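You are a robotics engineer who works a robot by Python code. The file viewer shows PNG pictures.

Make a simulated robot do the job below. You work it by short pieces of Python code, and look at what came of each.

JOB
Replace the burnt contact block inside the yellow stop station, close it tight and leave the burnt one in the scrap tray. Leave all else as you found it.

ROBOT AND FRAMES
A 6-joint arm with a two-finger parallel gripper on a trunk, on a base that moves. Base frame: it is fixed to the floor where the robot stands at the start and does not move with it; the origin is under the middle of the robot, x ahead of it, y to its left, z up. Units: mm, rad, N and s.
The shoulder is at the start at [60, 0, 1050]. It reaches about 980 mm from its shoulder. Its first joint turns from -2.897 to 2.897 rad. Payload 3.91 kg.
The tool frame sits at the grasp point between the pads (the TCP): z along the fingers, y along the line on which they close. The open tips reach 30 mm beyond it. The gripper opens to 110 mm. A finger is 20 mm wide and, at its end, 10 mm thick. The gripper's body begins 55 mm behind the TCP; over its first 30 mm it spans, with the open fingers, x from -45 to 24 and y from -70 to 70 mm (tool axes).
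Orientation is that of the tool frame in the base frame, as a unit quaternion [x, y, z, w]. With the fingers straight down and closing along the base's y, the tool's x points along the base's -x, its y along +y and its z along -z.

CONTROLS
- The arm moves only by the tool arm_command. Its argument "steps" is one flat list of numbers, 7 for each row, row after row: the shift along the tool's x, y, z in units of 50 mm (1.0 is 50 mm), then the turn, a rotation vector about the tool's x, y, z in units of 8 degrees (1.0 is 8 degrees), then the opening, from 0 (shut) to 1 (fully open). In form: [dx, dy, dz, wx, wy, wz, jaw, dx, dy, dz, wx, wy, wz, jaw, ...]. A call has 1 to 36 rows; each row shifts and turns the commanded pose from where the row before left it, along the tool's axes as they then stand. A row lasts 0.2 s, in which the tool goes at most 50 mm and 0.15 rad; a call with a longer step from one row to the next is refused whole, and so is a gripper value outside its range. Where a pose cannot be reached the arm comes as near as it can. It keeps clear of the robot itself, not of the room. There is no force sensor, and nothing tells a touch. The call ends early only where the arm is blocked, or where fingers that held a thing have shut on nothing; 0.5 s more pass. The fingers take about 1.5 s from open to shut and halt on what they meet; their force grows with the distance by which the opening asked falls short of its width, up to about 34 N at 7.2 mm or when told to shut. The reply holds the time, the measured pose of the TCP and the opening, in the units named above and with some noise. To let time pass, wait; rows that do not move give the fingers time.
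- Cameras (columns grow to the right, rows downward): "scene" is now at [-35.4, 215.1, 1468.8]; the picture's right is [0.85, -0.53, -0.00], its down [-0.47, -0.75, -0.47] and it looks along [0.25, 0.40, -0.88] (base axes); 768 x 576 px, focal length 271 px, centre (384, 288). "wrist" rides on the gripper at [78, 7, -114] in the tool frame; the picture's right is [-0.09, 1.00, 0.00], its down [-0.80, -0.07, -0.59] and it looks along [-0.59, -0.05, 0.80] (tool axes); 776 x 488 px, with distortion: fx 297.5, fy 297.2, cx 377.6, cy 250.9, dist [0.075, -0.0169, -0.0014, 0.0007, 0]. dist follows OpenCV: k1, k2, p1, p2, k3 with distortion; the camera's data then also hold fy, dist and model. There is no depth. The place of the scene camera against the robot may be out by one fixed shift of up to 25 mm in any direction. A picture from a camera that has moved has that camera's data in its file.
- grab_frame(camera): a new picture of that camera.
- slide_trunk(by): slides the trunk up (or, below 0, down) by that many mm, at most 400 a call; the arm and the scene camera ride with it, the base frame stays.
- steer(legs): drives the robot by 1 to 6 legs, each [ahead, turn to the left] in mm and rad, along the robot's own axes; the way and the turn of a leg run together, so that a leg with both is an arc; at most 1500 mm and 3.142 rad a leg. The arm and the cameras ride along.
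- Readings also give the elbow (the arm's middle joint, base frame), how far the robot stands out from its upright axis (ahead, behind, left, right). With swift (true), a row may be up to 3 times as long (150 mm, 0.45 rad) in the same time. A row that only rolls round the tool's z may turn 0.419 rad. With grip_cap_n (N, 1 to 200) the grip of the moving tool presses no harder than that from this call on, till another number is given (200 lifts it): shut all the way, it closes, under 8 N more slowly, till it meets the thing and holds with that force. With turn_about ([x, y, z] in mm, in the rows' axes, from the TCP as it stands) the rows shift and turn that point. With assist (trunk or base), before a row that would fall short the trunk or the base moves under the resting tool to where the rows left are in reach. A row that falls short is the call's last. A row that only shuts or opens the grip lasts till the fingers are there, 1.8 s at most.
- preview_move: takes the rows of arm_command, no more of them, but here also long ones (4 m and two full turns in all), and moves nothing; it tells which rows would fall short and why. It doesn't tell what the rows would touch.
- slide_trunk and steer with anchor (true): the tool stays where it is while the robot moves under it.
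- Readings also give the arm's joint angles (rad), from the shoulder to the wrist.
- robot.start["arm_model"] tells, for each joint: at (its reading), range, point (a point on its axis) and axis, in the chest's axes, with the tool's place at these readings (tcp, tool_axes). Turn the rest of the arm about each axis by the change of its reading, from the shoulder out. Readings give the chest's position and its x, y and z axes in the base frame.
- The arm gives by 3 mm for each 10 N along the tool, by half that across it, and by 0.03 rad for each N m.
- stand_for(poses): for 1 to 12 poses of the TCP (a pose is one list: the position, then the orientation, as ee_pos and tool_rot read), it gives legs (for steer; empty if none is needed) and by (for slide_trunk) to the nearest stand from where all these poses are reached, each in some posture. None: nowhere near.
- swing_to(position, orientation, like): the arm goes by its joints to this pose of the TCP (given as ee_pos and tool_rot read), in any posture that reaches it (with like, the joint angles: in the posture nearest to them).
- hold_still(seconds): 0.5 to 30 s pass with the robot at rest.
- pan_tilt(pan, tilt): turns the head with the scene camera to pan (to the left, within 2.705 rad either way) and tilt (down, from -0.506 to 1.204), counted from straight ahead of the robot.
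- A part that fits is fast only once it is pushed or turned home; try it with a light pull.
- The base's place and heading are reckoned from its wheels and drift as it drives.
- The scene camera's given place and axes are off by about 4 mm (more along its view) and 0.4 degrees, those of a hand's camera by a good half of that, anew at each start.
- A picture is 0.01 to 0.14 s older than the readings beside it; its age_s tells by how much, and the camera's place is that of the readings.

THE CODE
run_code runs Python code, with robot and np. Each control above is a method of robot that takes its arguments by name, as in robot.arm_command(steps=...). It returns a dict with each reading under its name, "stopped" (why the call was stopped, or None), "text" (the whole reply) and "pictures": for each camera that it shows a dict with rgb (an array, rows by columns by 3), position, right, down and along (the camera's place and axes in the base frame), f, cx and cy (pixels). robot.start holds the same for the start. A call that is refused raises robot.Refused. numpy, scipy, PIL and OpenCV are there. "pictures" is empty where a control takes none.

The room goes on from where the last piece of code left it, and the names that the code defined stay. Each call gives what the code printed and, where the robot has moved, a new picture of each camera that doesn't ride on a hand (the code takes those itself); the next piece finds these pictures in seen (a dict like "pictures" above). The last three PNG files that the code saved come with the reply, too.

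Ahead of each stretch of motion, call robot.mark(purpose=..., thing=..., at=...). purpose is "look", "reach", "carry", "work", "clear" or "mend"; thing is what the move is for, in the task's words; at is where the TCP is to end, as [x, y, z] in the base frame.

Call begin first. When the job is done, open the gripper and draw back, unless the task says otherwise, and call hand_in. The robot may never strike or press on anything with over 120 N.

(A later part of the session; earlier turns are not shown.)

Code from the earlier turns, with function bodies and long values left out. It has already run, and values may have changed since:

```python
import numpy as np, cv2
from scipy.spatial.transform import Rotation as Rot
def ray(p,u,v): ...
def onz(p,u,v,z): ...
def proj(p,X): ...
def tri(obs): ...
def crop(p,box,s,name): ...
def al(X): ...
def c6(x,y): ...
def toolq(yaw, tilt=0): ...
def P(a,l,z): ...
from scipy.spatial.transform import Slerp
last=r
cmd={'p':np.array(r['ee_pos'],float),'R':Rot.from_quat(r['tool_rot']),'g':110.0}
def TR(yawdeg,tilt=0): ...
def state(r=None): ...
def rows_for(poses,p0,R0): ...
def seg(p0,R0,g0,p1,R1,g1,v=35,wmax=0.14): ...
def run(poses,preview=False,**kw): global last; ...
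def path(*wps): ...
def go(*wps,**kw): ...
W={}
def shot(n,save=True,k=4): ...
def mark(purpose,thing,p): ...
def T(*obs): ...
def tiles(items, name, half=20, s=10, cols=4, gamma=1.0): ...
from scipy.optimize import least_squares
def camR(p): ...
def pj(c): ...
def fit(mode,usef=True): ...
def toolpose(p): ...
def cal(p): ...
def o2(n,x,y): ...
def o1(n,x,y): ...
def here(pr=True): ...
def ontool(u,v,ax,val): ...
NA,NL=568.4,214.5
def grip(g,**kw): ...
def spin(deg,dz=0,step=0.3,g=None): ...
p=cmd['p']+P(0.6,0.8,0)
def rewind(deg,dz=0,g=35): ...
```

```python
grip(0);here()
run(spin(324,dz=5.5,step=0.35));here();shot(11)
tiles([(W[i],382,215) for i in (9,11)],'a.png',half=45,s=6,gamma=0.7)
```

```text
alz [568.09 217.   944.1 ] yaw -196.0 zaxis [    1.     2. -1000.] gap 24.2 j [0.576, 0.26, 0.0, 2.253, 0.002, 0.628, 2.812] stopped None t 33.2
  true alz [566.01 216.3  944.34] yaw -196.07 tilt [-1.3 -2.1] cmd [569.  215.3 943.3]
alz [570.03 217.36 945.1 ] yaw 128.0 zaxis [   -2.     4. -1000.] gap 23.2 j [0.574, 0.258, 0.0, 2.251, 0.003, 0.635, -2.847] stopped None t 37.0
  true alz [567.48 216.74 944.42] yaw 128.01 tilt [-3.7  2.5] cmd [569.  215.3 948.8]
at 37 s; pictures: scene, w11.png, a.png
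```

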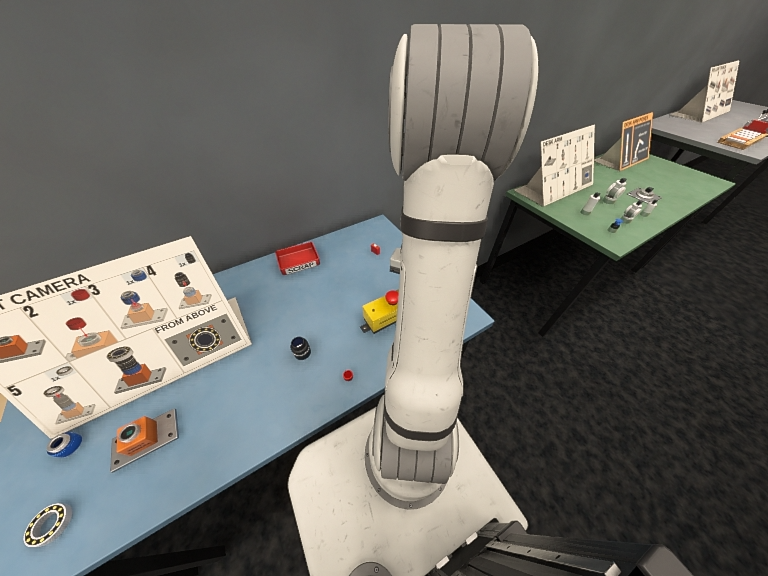

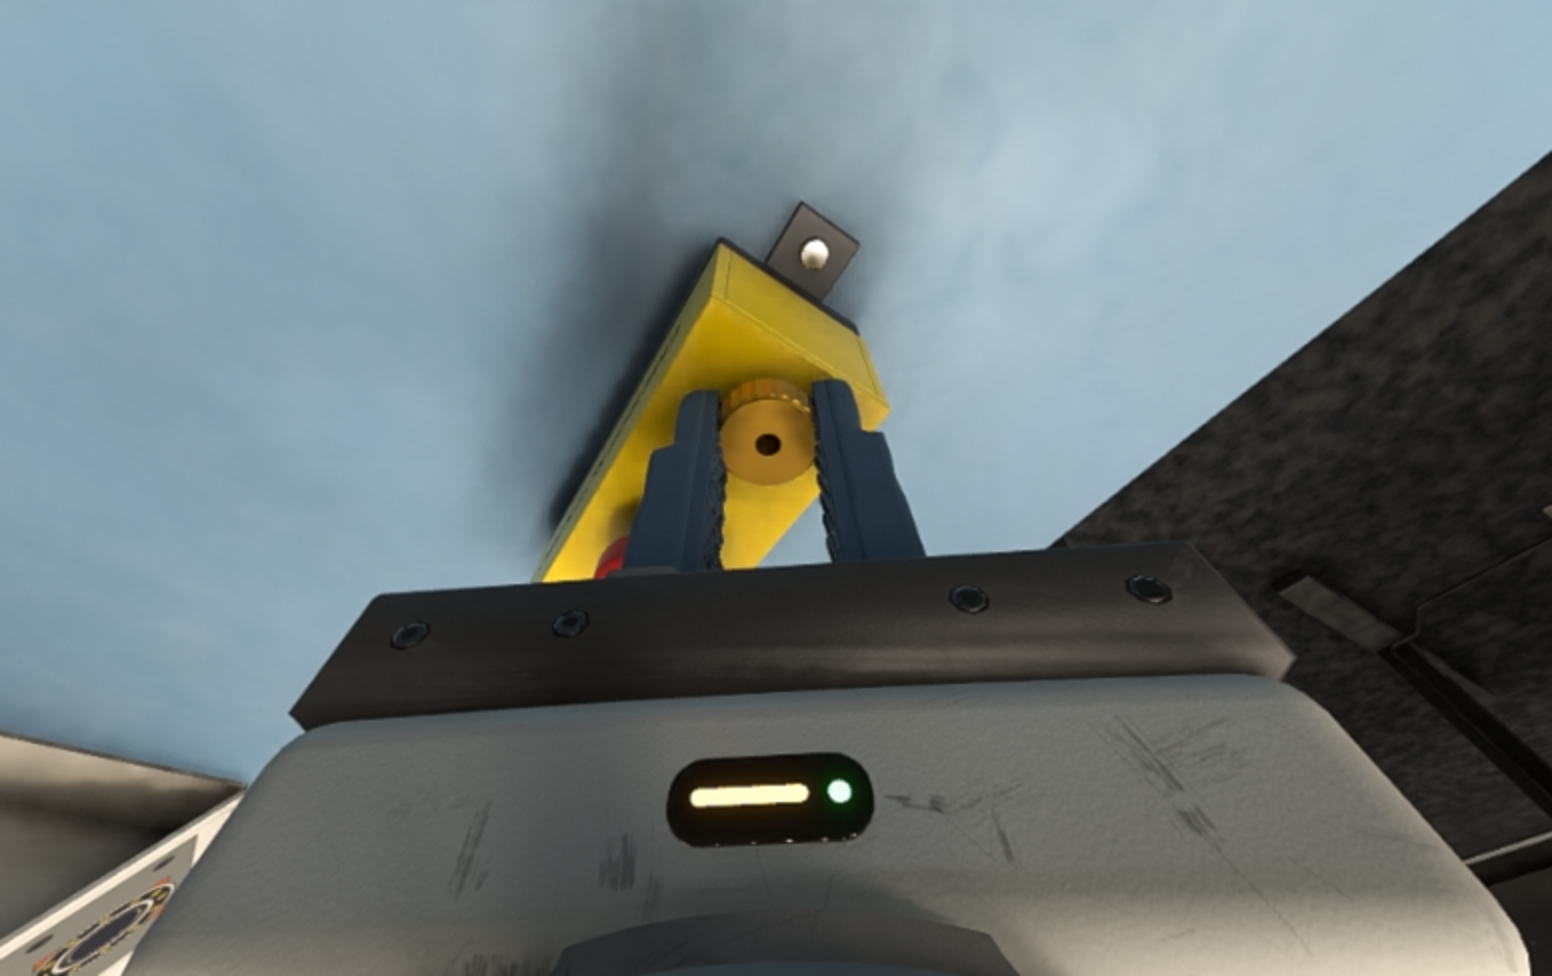

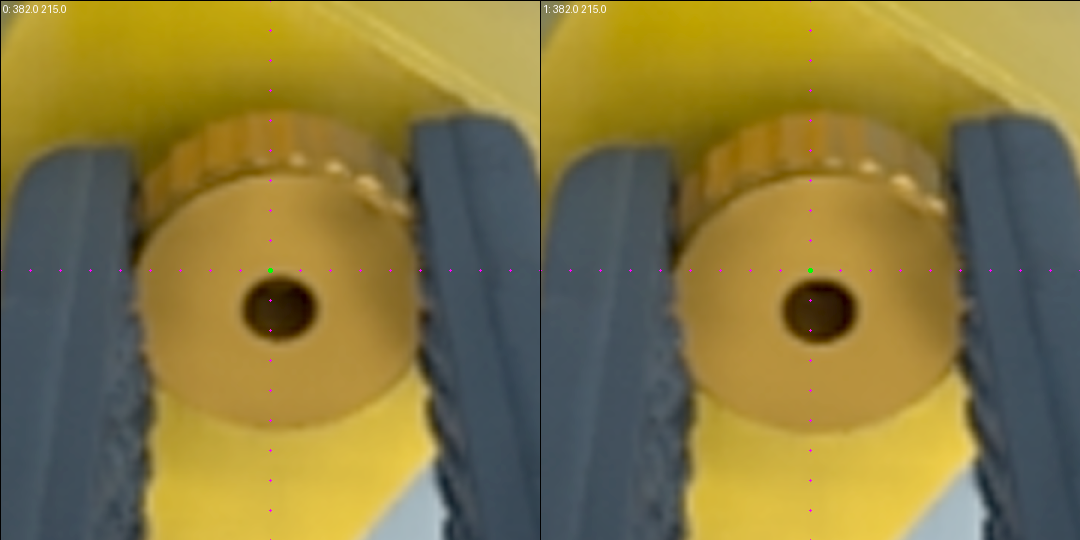

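```python
def gray(p): return cv2.cvtColor(p['rgb'],cv2.COLOR_RGB2GRAY)
def flow(pa,pb,pts,win=13):
    pts=np.array(pts,np.float32).reshape(-1,1,2)
    q,st,er=cv2.calcOpticalFlowPyrLK(pa['rgb'],pb['rgb'],pts,None,winSize=(win,win),maxLevel=1,criteria=(3,50,0.001))
    return (q-pts)[:,0,:]
pts=[(384,221.5),(407.5,127.5),(401,102),(429,123),(360,120),(442,205),(355,149)]
print(flow(W[9],W[11],pts,17));print(flow(W[8],W[9],pts,17))
pts=[(380.5,222),(421,151),(429,127),(438,160),(389,116),(143,242),(200,271),(393,145)]
print(flow(W[5],W[10],pts,17))
```

```text
[[ 0.01  0.36]
 [ 0.06 -0.66]
 [ 0.01 -0.53]
 [-0.04 -0.61]
 [ 0.75 -0.48]
 [ 0.4   0.34]
 [ 1.34 -0.37]]
[[ 0.01  0.01]
 [-0.19 -0.02]
 [-0.15 -0.12]
 [-0.03 -0.04]
 [-0.12 -0.  ]
 [ 0.02 -0.09]
 [ 0.01  0.08]]
[[ 3.8  -0.15]
 [ 2.71 -0.83]
 [ 2.43 -0.74]
 [ 2.32 -1.26]
 [ 3.2  -0.01]
 [ 3.58 -1.08]
 [ 3.48 -0.64]
 [ 4.05 -0.07]]
at 37 s; pictures: none, as the robot has not moved
```

```python
run(rewind(-324,dz=-4.5));here();shot(12,False)
grip(0)
run(spin(324,dz=5.5,step=0.35));here();shot(13)
pts=[(384,221.5),(407.5,127.5),(401,102),(429,123),(360,120),(442,205),(355,149)]
print(flow(W[9],W[13],pts,17))
pts=[(380.5,222),(421,151),(429,127),(438,160),(389,116),(143,242),(200,271),(393,145)]
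print(flow(W[5],W[12],pts,17))
tiles([(W[i],382,205) for i in (10,12,11,13)],'a.png',half=60,s=6,gamma=0.7,cols=2)
```

```text
alz [568.18 216.96 945.1 ] yaw -196.2 zaxis [   -3.    -3. -1000.] gap 35.2 j [0.571, 0.26, 0.0, 2.255, -0.009, 0.628, 2.827] stopped None t 40.9
  true alz [567.41 215.99 943.39] yaw -196.22 tilt [-3.2 -5.3] cmd [569.  215.3 944.3]
alz [566.86 215.95 943.8 ] yaw -196.2 zaxis [   -3.    -1. -1000.] gap 24.1 j [0.572, 0.26, 0.0, 2.253, -0.007, 0.628, 2.824] stopped None t 41.6
alz [568.72 218.15 945.3 ] yaw 127.9 zaxis [   -4.     1. -1000.] gap 23.1 j [0.574, 0.258, 0.0, 2.251, 0.002, 0.637, -2.84] stopped None t 45.4
  true alz [567.35 215.48 944.4 ] yaw 127.92 tilt [-4.7  1.6] cmd [569.  215.3 949.8]
[[ 0.09  1.92]
 [-0.24  0.36]
 [-0.29  0.45]
 [-0.43  0.33]
 [ 1.29  0.45]
 [ 0.91  0.59]
 [ 2.01  0.24]]
[[ 5.69  0.51]
 [ 3.55 -1.65]
 [ 3.3  -1.61]
 [ 3.14 -1.74]
 [ 4.26 -0.77]
 [ 4.56 -0.34]
 [ 4.61 -0.07]
 [ 5.25  0.01]]
at 45 s; pictures: scene, w13.png, a.png
```

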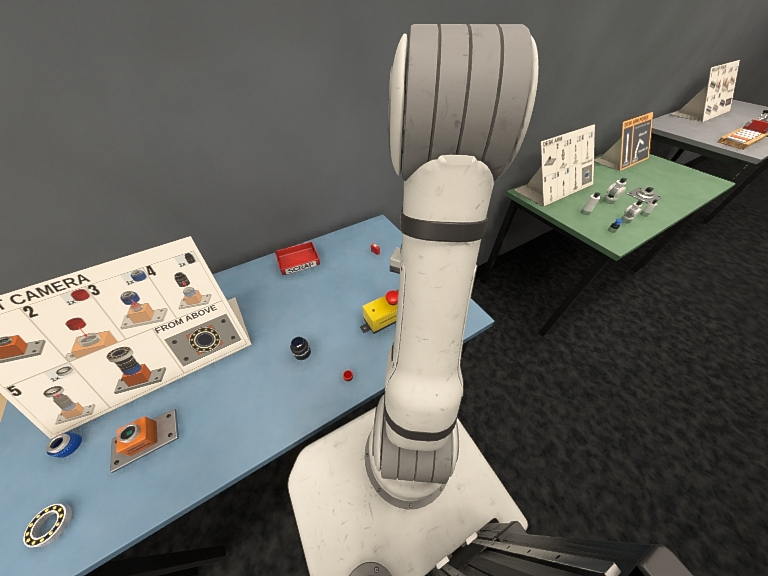

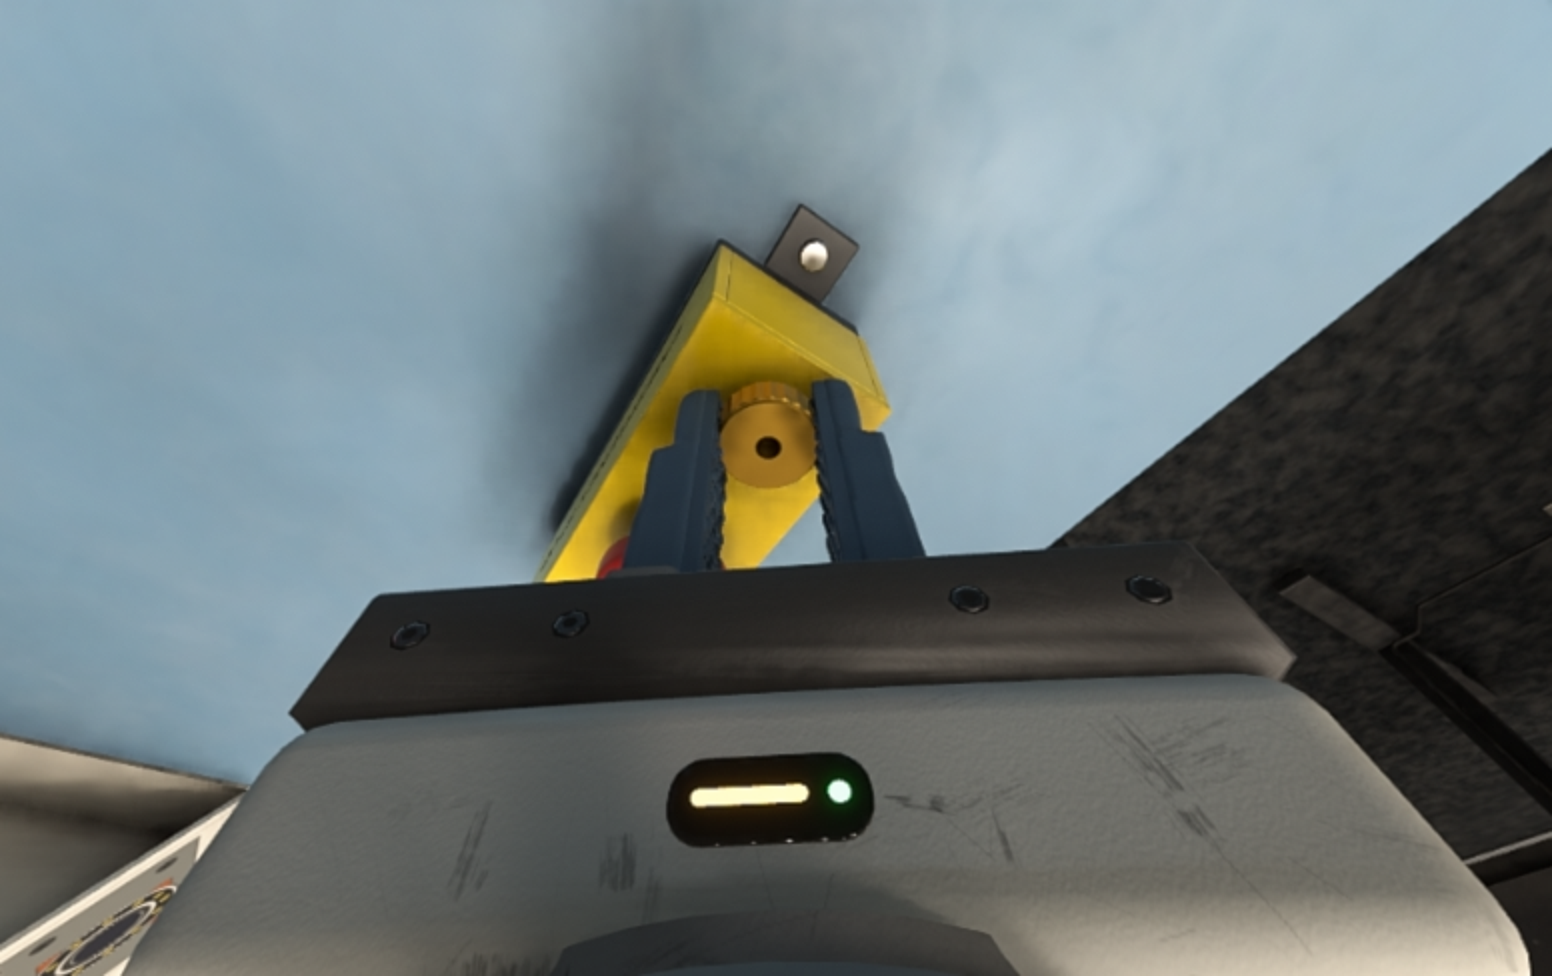

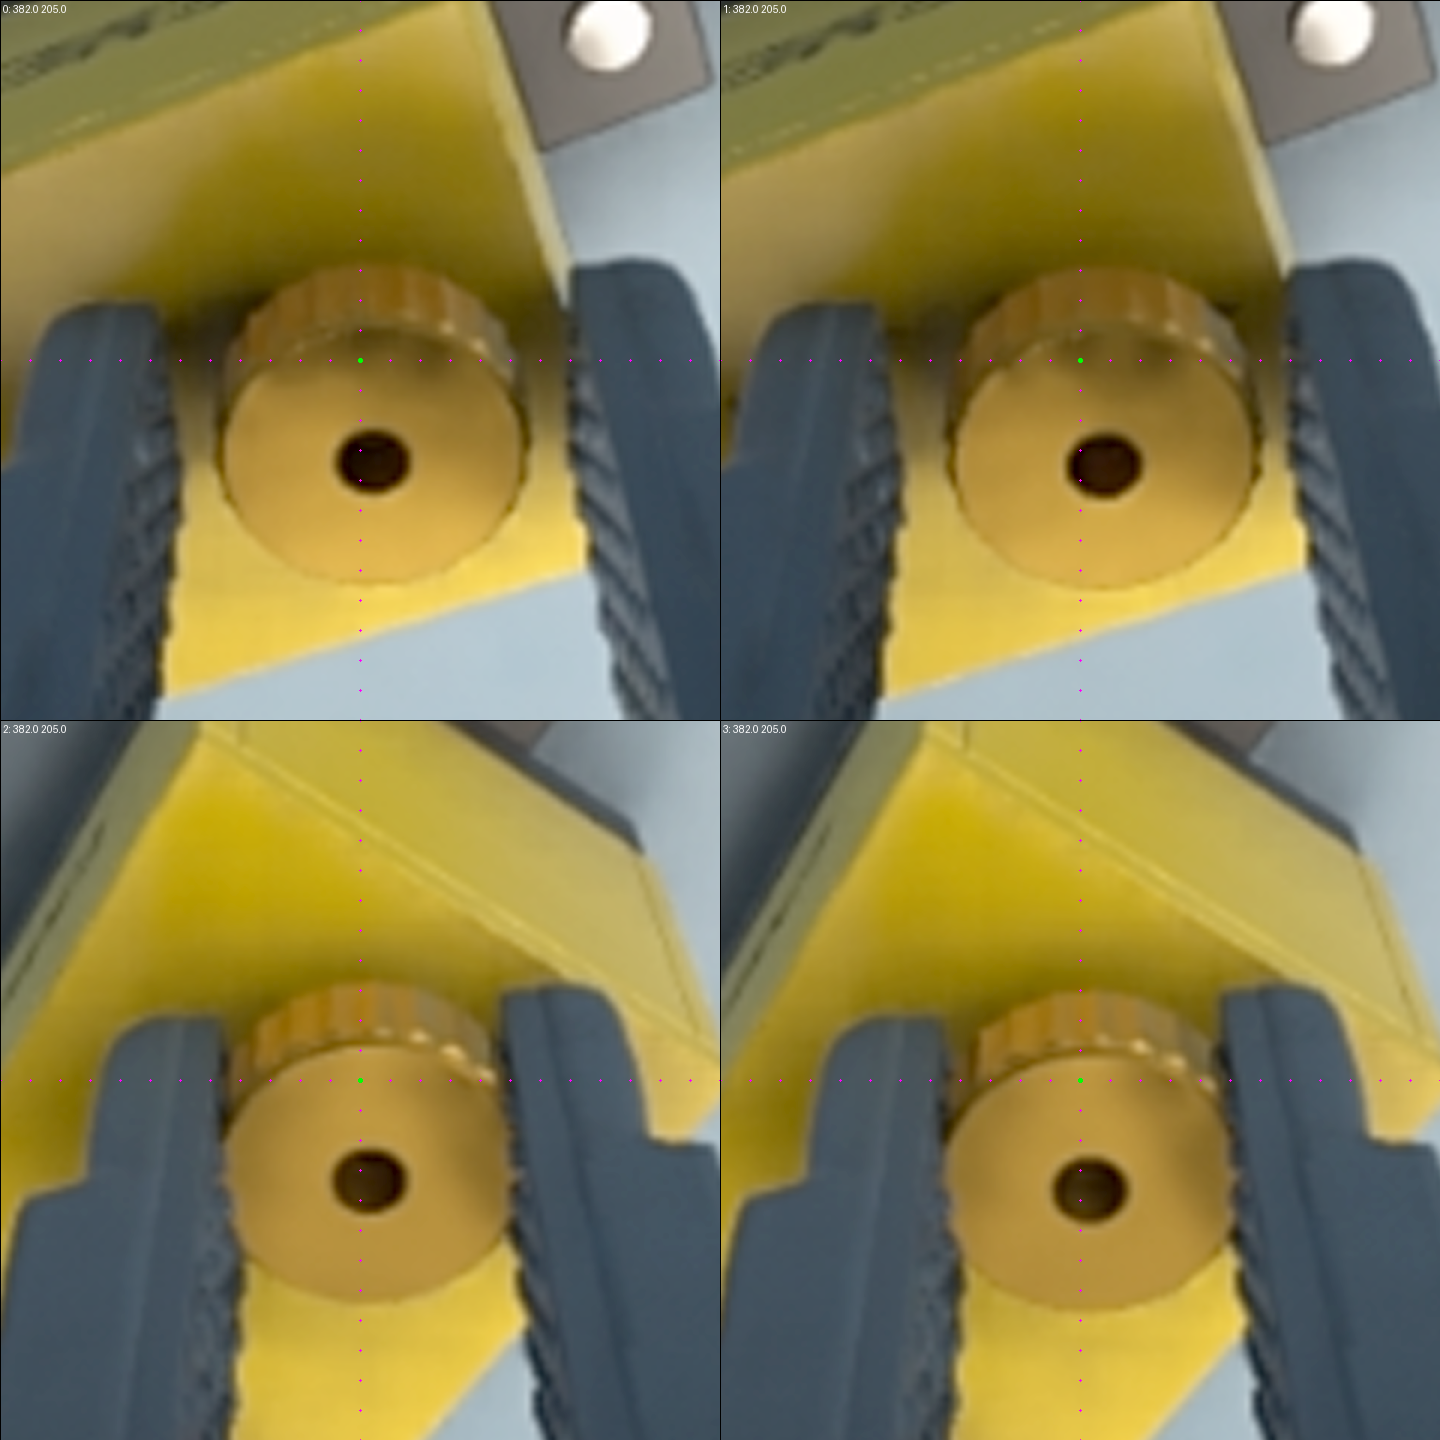

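```python
def relpose(pa,pb,feats,win=17):
    ca=cal(pa);X=np.array([onz(ca,u,v,z) for u,v,z in feats]);uv=np.array(feats)[:,:2]
    uv2=uv+flow(pa,pb,uv,win)
    cb=cal(pb);Rb=Rot.from_matrix(camR(cb))
    def mk(x):
        M=(Rot.from_rotvec(x[3:]/1000)*Rb).as_matrix();q=dict(cb);q.update(position=cb['position']+x[:3],right=M[:,0],down=M[:,1],along=M[:,2]);return q
    s=least_squares(lambda x:np.concatenate([((proj(mk(x),X)-uv2)/0.1).ravel(),x[:3]/2,x[3:]/3]),np.zeros(6),loss='soft_l1')
    return mk(s.x),s
fe5=[(421,151,853),(429,127,850),(438,160,850),(643,262,847),(55,279,850),(8,315,900),(705,309,400),(720,240,0),(740,100,0),(40,460,0)]
ca=cal(W[5]);N=onz(ca,380.5,222,924.1)
for i in (10,12):
    q,s=relpose(W[5],W[i],fe5);print(s.x,s.cost)
    uv=np.array([380.5,222])+flow(W[5],W[i],[(380.5,222)],17)[0]
    zs=np.arange(920,932,.1);e=[np.linalg.norm(proj(q,[N[0],N[1],z])[0]-uv) for z in zs];print(i,'nut z',zs[np.argmin(e)],min(e))
    for u,v in [(143,242),(393,145)]:
        X=onz(ca,u,v,907);d=flow(W[5],W[i],[(u,v)],17)[0];print('  cover shift',al(onz(q,u+d[0],v+d[1],907)-X))
```

```text
[ 0.62 -1.32 -1.58  1.29 -2.68  0.07] 58.36117885706529
10 nut z 925.2000000000012 0.3057511826740898
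  cover shift [ 0.43 -0.34  0.  ]
  cover shift [-0.7  -0.09  0.  ]
[-0.57 -0.07 -1.08 -0.02 -0.01  0.51] 11.434683654683562
12 nut z 925.9000000000013 0.4094189417151698
  cover shift [ 0.54 -0.79  0.  ]
  cover shift [-0.82  0.09  0.  ]
at 45 s; pictures: none, as the robot has not moved
```

```python
nst=3
for k in range(2):
    run(rewind(-324,dz=-4.4));t0,_=here();shot(100+2*nst,False,k=1)
    grip(0)
    run(spin(324,dz=5.3,step=0.41));t1,_=here();shot(101+2*nst,False,k=1)
    print(flow(W[9],W[101+2*nst],[(384,221.5),(407.5,127.5),(442,205)],17))
    nst+=1
    if last['stopped'] or cmd['p'][2]-t1[2]<2.5: break
shot(14);print(nst)
```

```text
alz [568.82 214.29 944.3 ] yaw -196.2 zaxis [   -1.    -4. -1000.] gap 35.4 j [0.574, 0.26, 0.0, 2.251, -0.005, 0.628, 2.82] stopped None t 49.3
  true alz [567.93 214.48 943.28] yaw -196.18 tilt [-0.4 -5.2] cmd [569.  215.3 945.4]
alz [569.7  215.56 944.2 ] yaw -195.7 zaxis [    1.    -4. -1000.] gap 24.3 j [0.574, 0.26, 0.0, 2.253, -0.005, 0.627, 2.813] stopped None t 50.0
alz [569.71 215.88 946.6 ] yaw 128.2 zaxis [    1.     2. -1000.] gap 23.1 j [0.574, 0.255, 0.0, 2.251, 0.002, 0.632, -2.85] stopped None t 53.3
  true alz [569.03 215.85 943.91] yaw 128.29 tilt [ 0.5 -1.1] cmd [569.  215.3 950.7]
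[[0.21 4.05]
 [0.37 2.36]
 [0.97 2.35]]
alz [568.12 215.6  947.1 ] yaw -196.2 zaxis [   -1.    -2. -1000.] gap 34.9 j [0.574, 0.257, 0.0, 2.25, 0.0, 0.637, 2.817] stopped None t 57.3
  true alz [567.2  215.55 945.66] yaw -196.23 tilt [-1.3 -1.3] cmd [569.  215.3 946.3]
alz [568.24 215.35 946.9 ] yaw -195.7 zaxis [   -2.     1. -1000.] gap 24.1 j [0.574, 0.257, 0.0, 2.25, 0.0, 0.635, 2.808] stopped None t 58.0
alz [570.13 216.47 951.3 ] yaw 128.0 zaxis [   -2.    -6. -1000.] gap 23.2 j [0.572, 0.246, 0.0, 2.248, -0.009, 0.646, -2.834] stopped None t 61.2
  true alz [566.98 215.7  949.91] yaw 128.15 tilt [-0.9 -5.1] cmd [569.  215.3 951.6]
[[ 0.26  3.32]
 [-1.45 -0.12]
 [-1.75 -3.28]]
5
at 61 s; pictures: scene, w14.png
```

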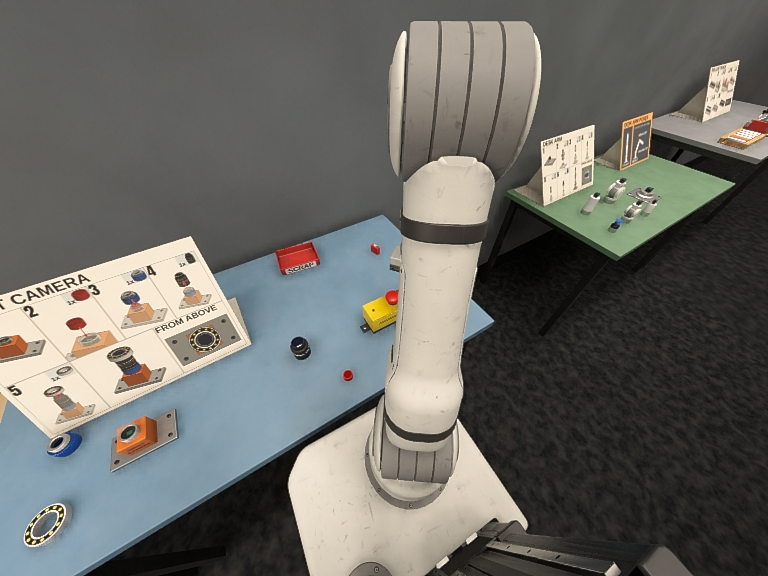

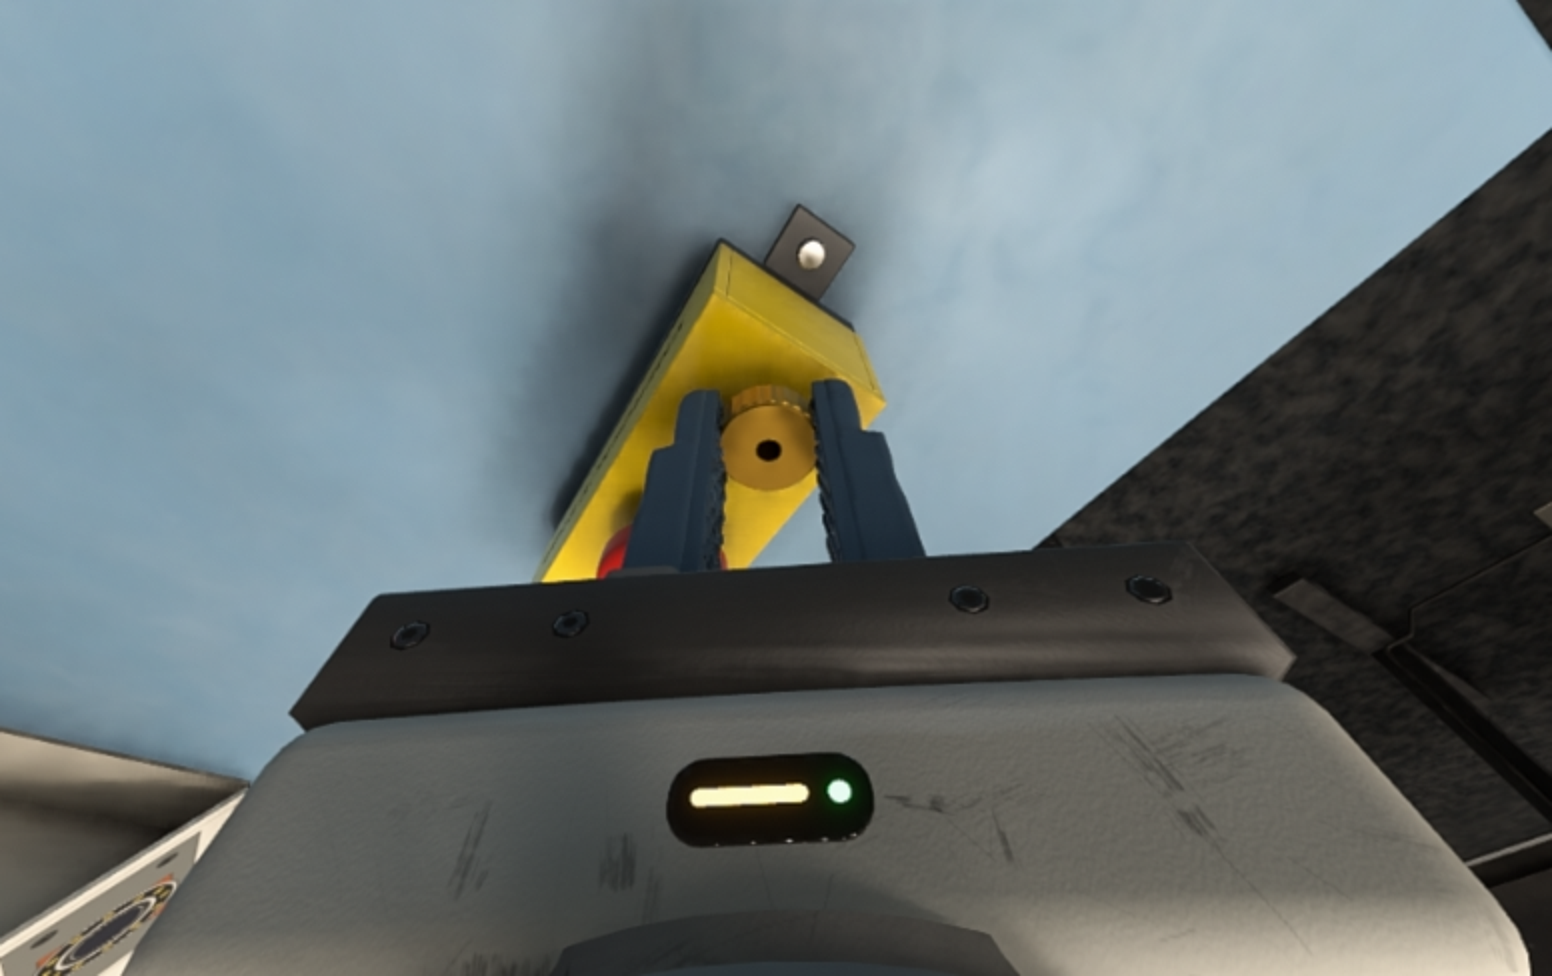

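```python
print('table corner',T(o2(4,1199,529),o2(5,1285,524),o2(7,34,299)))
print('ear',T(o2(4,860,250),o2(5,858,254),o2(8,803,203)),T(o2(4,868,313),o2(5,877,320),o2(8,860,245)))
print('bolt',T(o2(4,840,291),o2(5,842,301),o2(8,815,255)))
print('base corner',T(o2(4,789,220),o2(5,777,231),o2(8,720,238)))
mark('carry','thumb nut: lift it off and set it on the table',P(585,125,882))
go(dict(p=cmd['p']+[0,0,10],v=5),dict(p=cmd['p']+[0,0,26],v=10));here();shot(15);
```

```text
table corner (array([400.53,  33.45, 841.95]), [0.0, 0.3, 0.3])
ear (array([580.03, 174.62, 844.91]), [0.9, 0.2, 1.0]) (array([556.86, 174.67, 846.33]), [0.3, 0.5, 0.5])
bolt (array([568.63, 184.28, 848.92]), [0.8, 0.4, 1.1])
base corner (array([597.02, 197.53, 845.43]), [1.0, 0.4, 0.8])
alz [567.96 216.93 977.9 ] yaw 127.9 zaxis [   -2.    -6. -1000.] gap 23.2 j [0.572, 0.194, 0.0, 2.227, -0.007, 0.717, -2.831] stopped None t 62.4
  true alz [567.71 216.1  976.57] yaw 127.83 tilt [-3.1 -5.5] cmd [569.  215.3 977.6]
at 62 s; pictures: scene, w15.png
```

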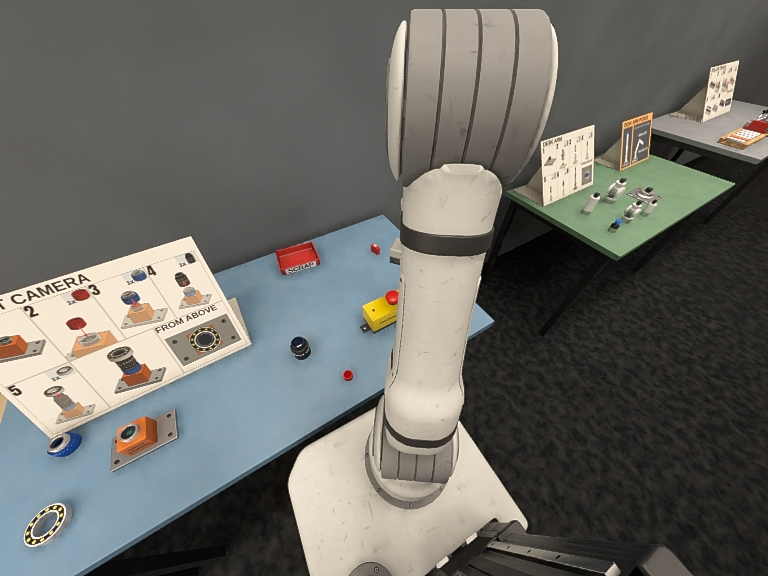

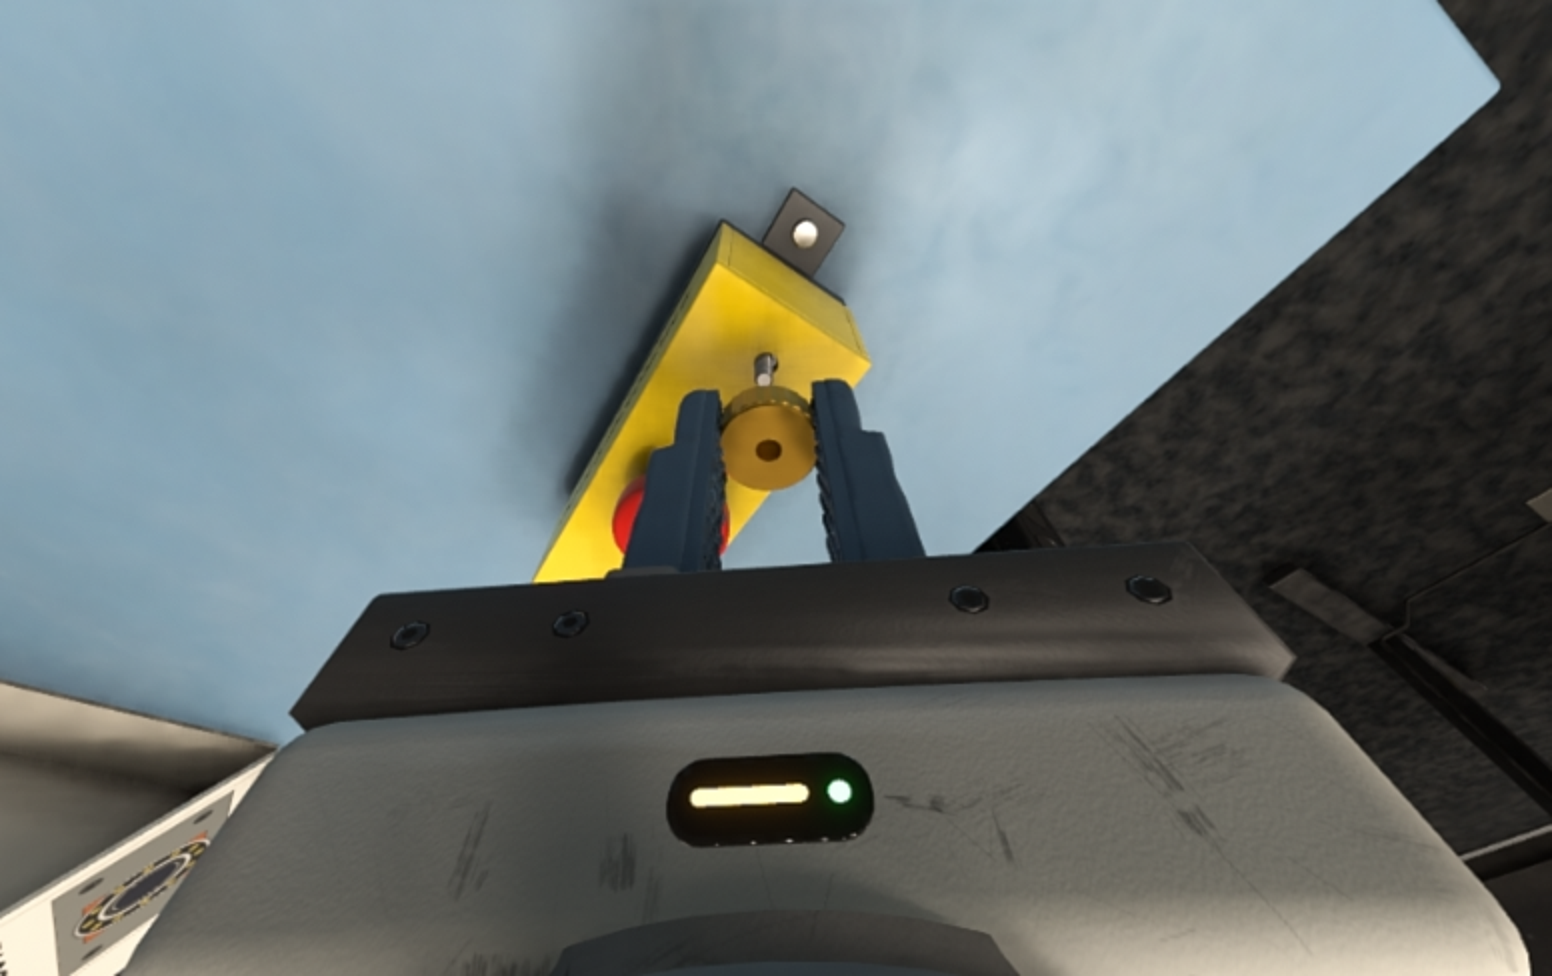

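```python
def curve(pts,R1=None,g1=None,v=35,r=25,ease=True,rspan=(0,1),gspan=(0,1),wmax=0.14):
    # rounded polyline from the commanded place, eased at both ends
    Pn=[cmd['p']]+[np.array(p,float) for p in pts];D=[Pn[0]]
    for i in range(1,len(Pn)-1):
        a,b,c=Pn[i-1],Pn[i],Pn[i+1];la,lc=np.linalg.norm(b-a),np.linalg.norm(c-b)
        ra=min(r,la*(0.9 if i==1 else .5));rc=min(r,lc*(0.9 if i==len(Pn)-2 else .5))
        s,e=b+(a-b)/la*ra,b+(c-b)/lc*rc
        D+=[(1-t)**2*s+2*t*(1-t)*b+t*t*e for t in np.linspace(0,1,12)]
    D=np.array(D+[Pn[-1]]);s=np.r_[0,np.cumsum(np.linalg.norm(np.diff(D,axis=0),axis=1))]
    R0,g0=cmd['R'],cmd['g'];R1=R0 if R1 is None else R1;g1=g0 if g1 is None else g1
    sl=Slerp([0,1],Rot.concatenate([R0,R1]))
    for n in range(2,80):
        t=np.linspace(0,1,n+1);u=0.5*t+0.5*(3*t*t-2*t**3) if ease else t
        ps=np.stack([np.interp(u*s[-1],s,D[:,k]) for k in range(3)],1)
        ur=np.clip((t-rspan[0])/(rspan[1]-rspan[0]),0,1);ug=np.clip((t-gspan[0])/(gspan[1]-gspan[0]),0,1)
        if np.linalg.norm(np.diff(ps,axis=0),axis=1).max()<=v and np.diff(ur).max()*(R0.inv()*R1).magnitude()<=wmax: break
    return [(ps[i],sl(ur[i]),g0+(g1-g0)*ug[i]) for i in range(1,n+1)]
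run(curve([P(585,125,972),P(585,125,882)],R1=TR(90),r=45,rspan=(0,0.8)));here()
go(dict(p=P(585,125,875.5),v=3.5));here();shot(16)
tiles([(W[i],382,205) for i in (15,16)],'a.png',half=50,s=7,gamma=0.7,cols=2)
```

```text
alz [585.26 128.02 880.2 ] yaw 90.0 zaxis [   -0.    -3. -1000.] gap 23.2 j [0.712, 0.508, 0.0, 2.079, -0.005, 0.553, -2.313] stopped None t 64.0
  true alz [583.44 128.08 880.5 ] yaw 90.06 tilt [-1.8 -3.7] cmd [585. 125. 882.]
alz [585.84 128.45 879.6 ] yaw 90.0 zaxis [    1.    -2. -1000.] gap 23.2 j [0.714, 0.515, 0.0, 2.073, 0.0, 0.555, -2.318] stopped None t 64.7
  true alz [583.76 127.37 878.14] yaw 89.95 tilt [-2.6 -0.6] cmd [585.  125.  875.5]
at 65 s; pictures: scene, w16.png, a.png
```

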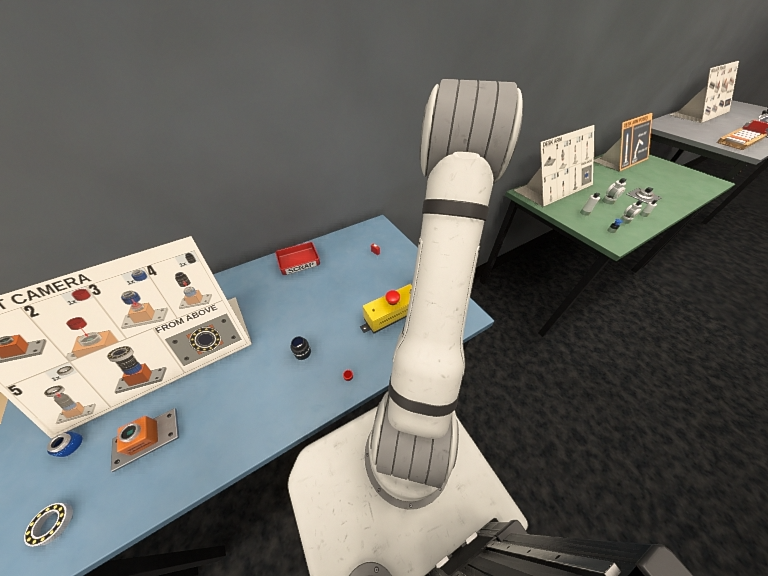

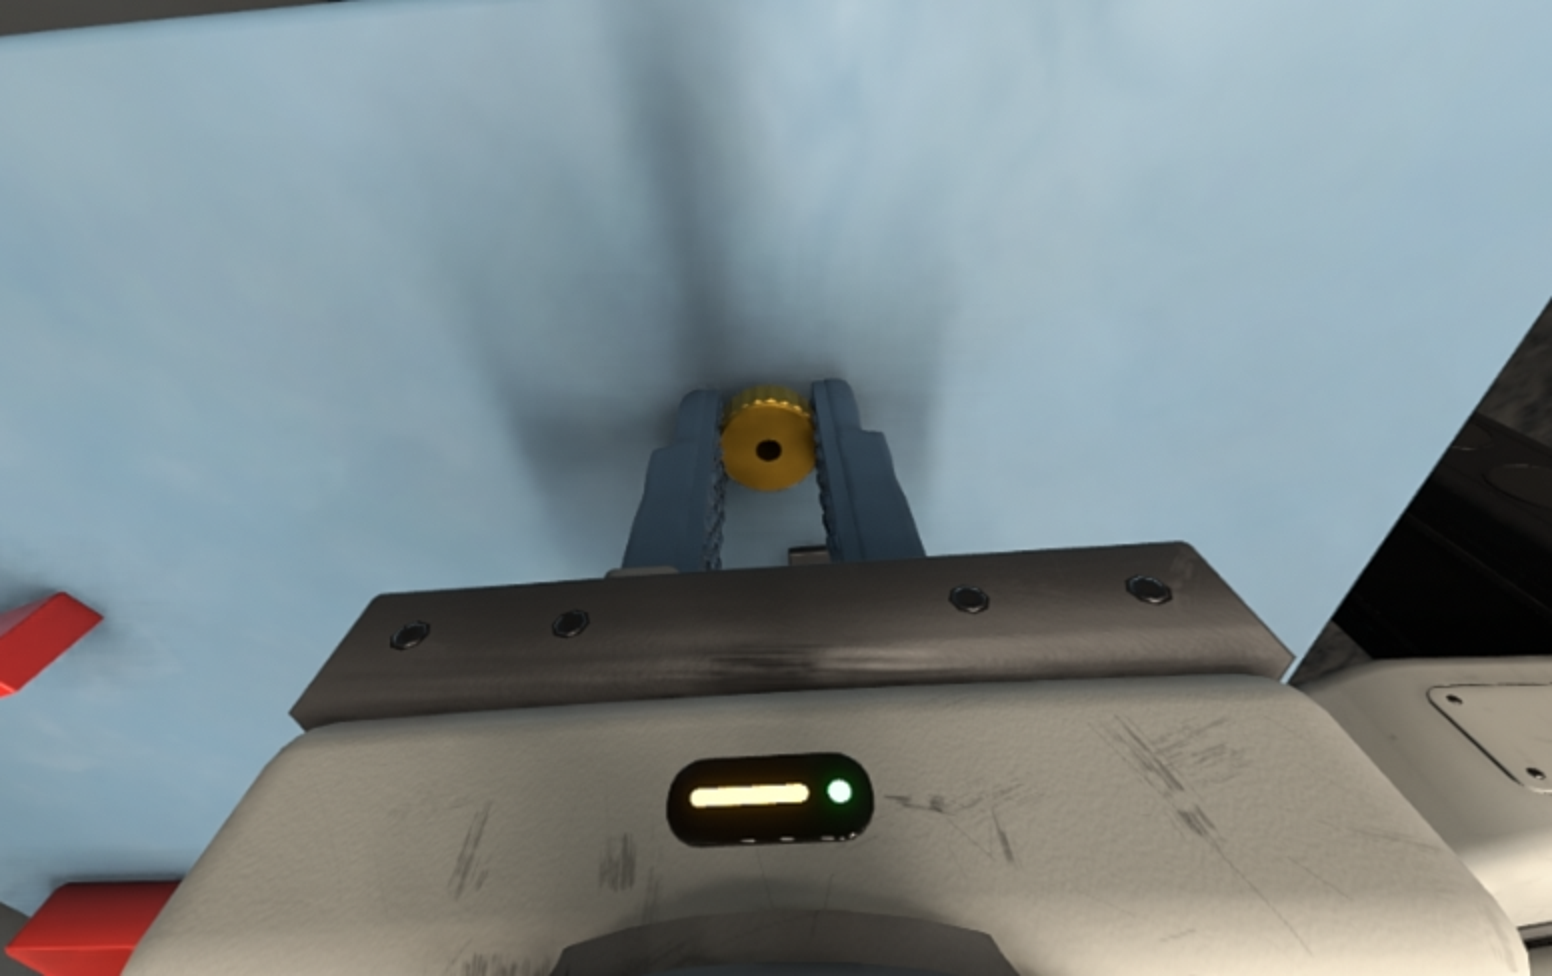

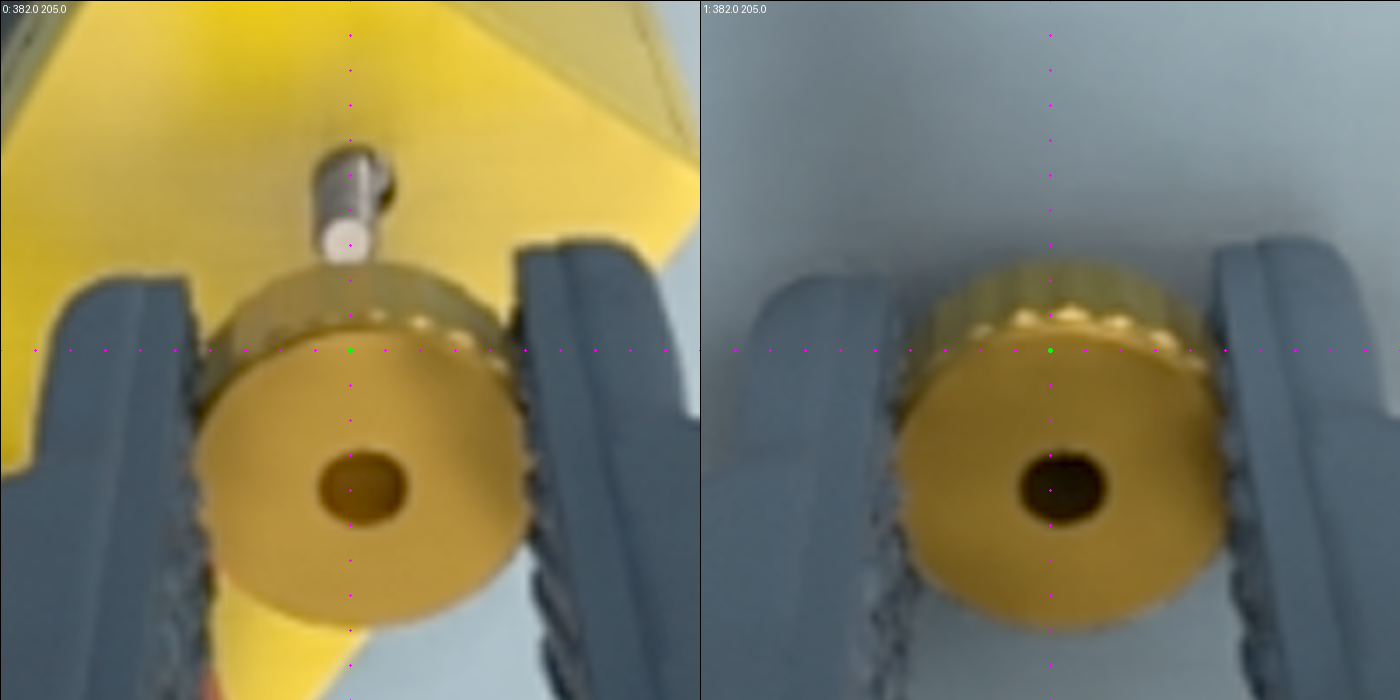

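```python
NUTPOSE=here(False)
mark('clear','thumb nut',P(585,125,900))
run([(P(585,125,877.5),cmd['R'],0),(P(585,125,877.5),cmd['R'],40)]);shot(17,False)
mark('reach','yellow cover of the stop station',P(568,275,908))
run(curve([P(585,125,985),P(569,274.5,985),P(569,274.5,962)],R1=TR(90),g1=82,r=40,gspan=(0.1,0.7)));here();shot(18)
tiles([(W[i],382,205) for i in (16,17)],'a.png',half=50,s=7,gamma=0.7,cols=2)
```

```text
alz [586.24 126.29 880.4 ] yaw 90.0 zaxis [    3.    -0. -1000.] gap 39.7 j [0.714, 0.515, 0.0, 2.07, 0.0, 0.557, -2.32] stopped None t 65.5
alz [568.6  276.86 960.6 ] yaw 90.0 zaxis [   -4.    -1. -1000.] gap 81.7 j [0.433, 0.168, 0.0, 2.323, -0.005, 0.653, -2.033] stopped None t 68.0
  true alz [568.47 275.77 959.55] yaw 90.02 tilt [-6.3 -1.4] cmd [569.  274.5 962. ]
at 68 s; pictures: scene, w18.png, a.png
```

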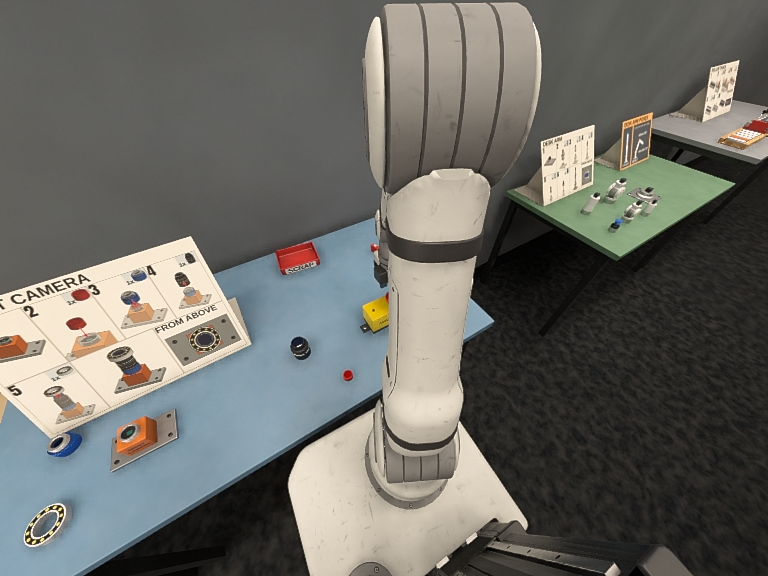

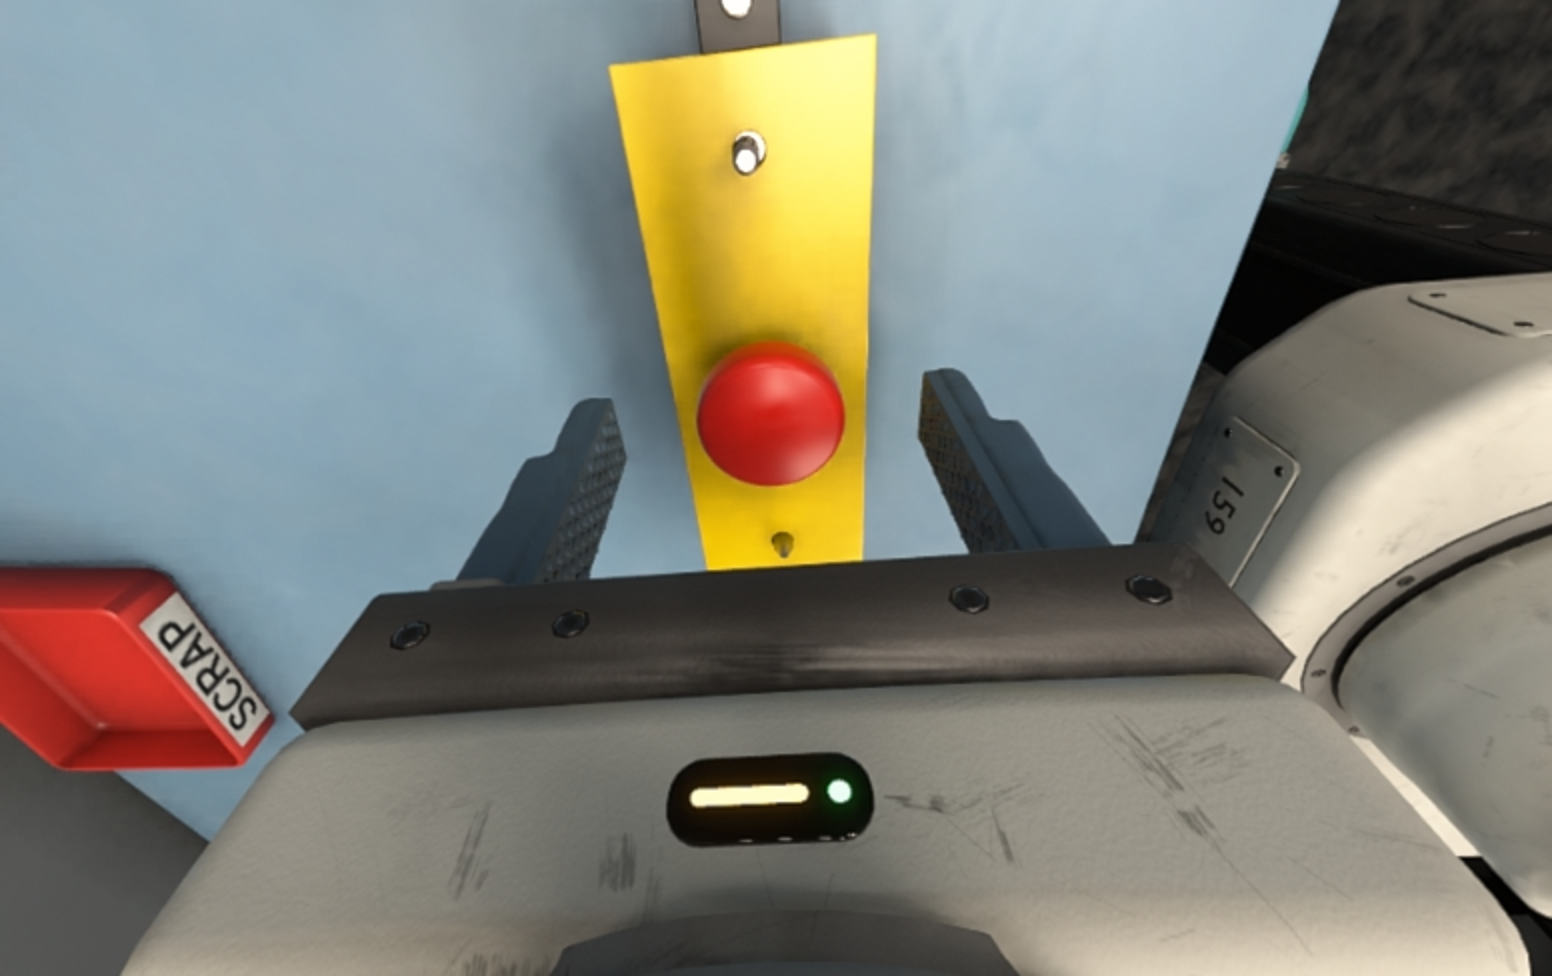

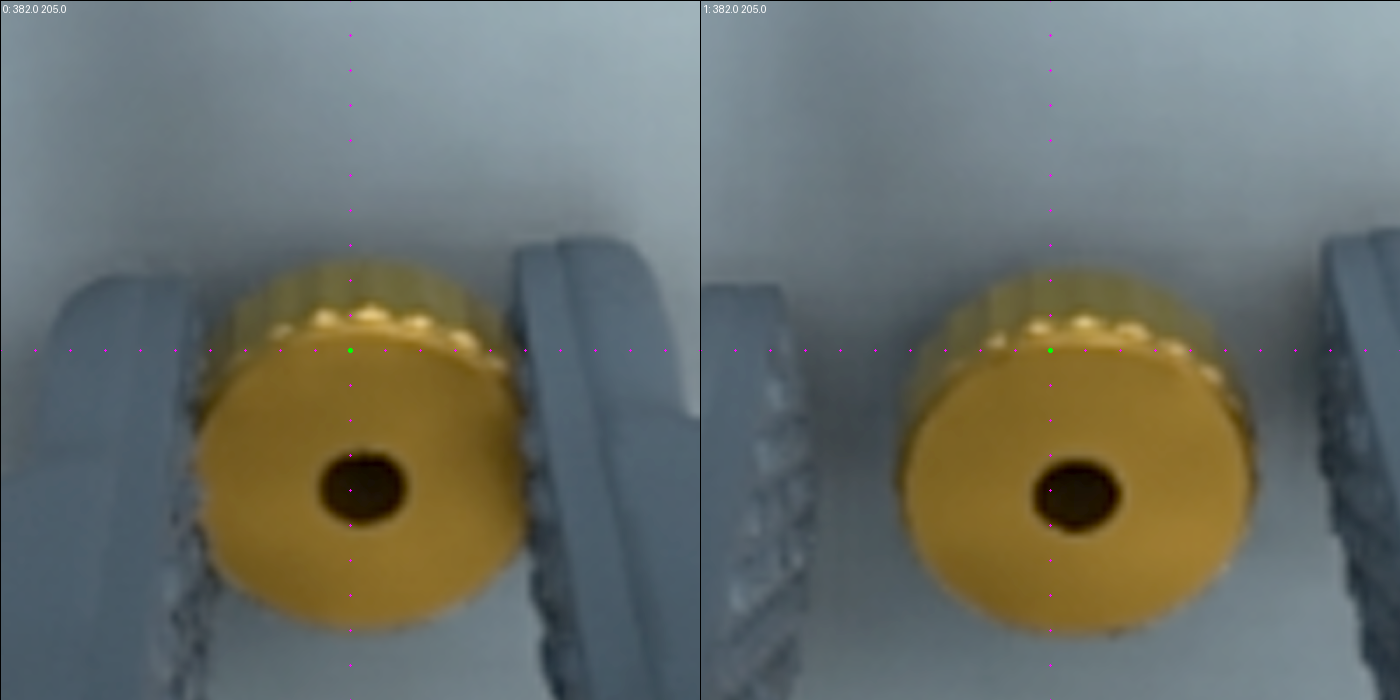

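```python
for n,x,y in [('BR',609,66),('FR',877,33),('B',707,569),('F',863,560),('hole',749,148)]: print(n,al(onz(*o2(18,x,y),906.9)))
print('stud',T(o2(18,746,160),o2(15,764,380)),al(onz(*o2(18,746,160),919)),al(onz(*o2(15,764,380),919)))
print('pin',al(onz(*o2(18,784,555),914.3)),'bolt',al(onz(*o2(18,736,3),849)))
print('button top',T(o2(18,771,424),o2(3,702,150),o2(2,697,283)))
print('tray',[al(onz(*o2(18,x,y),z)) for x,y,z in [(165,571,842),(275,720,842),(98,731,844)]],[[al(onz(*o2(18,x,y),z)) for x,y in [(115,612),(243,765),(58,768)]] for z in (870,880)])
tiles([(W[18],374,77),(W[18],391,272)],'a.png',half=25,s=12,cols=2)
```

```text
BR [596.12 196.86 906.9 ]
FR [537.77 196.83 906.9 ]
B [596.22 347.14 906.9 ]
F [537.95 348.32 906.9 ]
hole [567.03 214.43 906.9 ]
stud (array([567.92, 215.51, 918.97]), [0.3, 0.3]) [567.75 215.31 919.  ] [568.1 215.7 919. ]
pin [566.85 336.53 914.3 ] bolt [568.08 186.44 849.  ]
button top (array([567.17, 274.93, 929.88]), [0.5, 0.9, 0.9])
tray [array([873.34, 379.09, 842.  ]), array([889.33, 502.21, 842.  ]), array([990.49, 496.19, 844.  ])] [[array([872.76, 378.41, 870.  ]), array([889.66, 503.61, 870.  ]), array([986.59, 492.15, 870.  ])], [array([857.58, 369.48, 880.  ]), array([873.65, 488.51, 880.  ]), array([965.8 , 477.61, 880.  ])]]
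at 68 s; pictures: a.png
```

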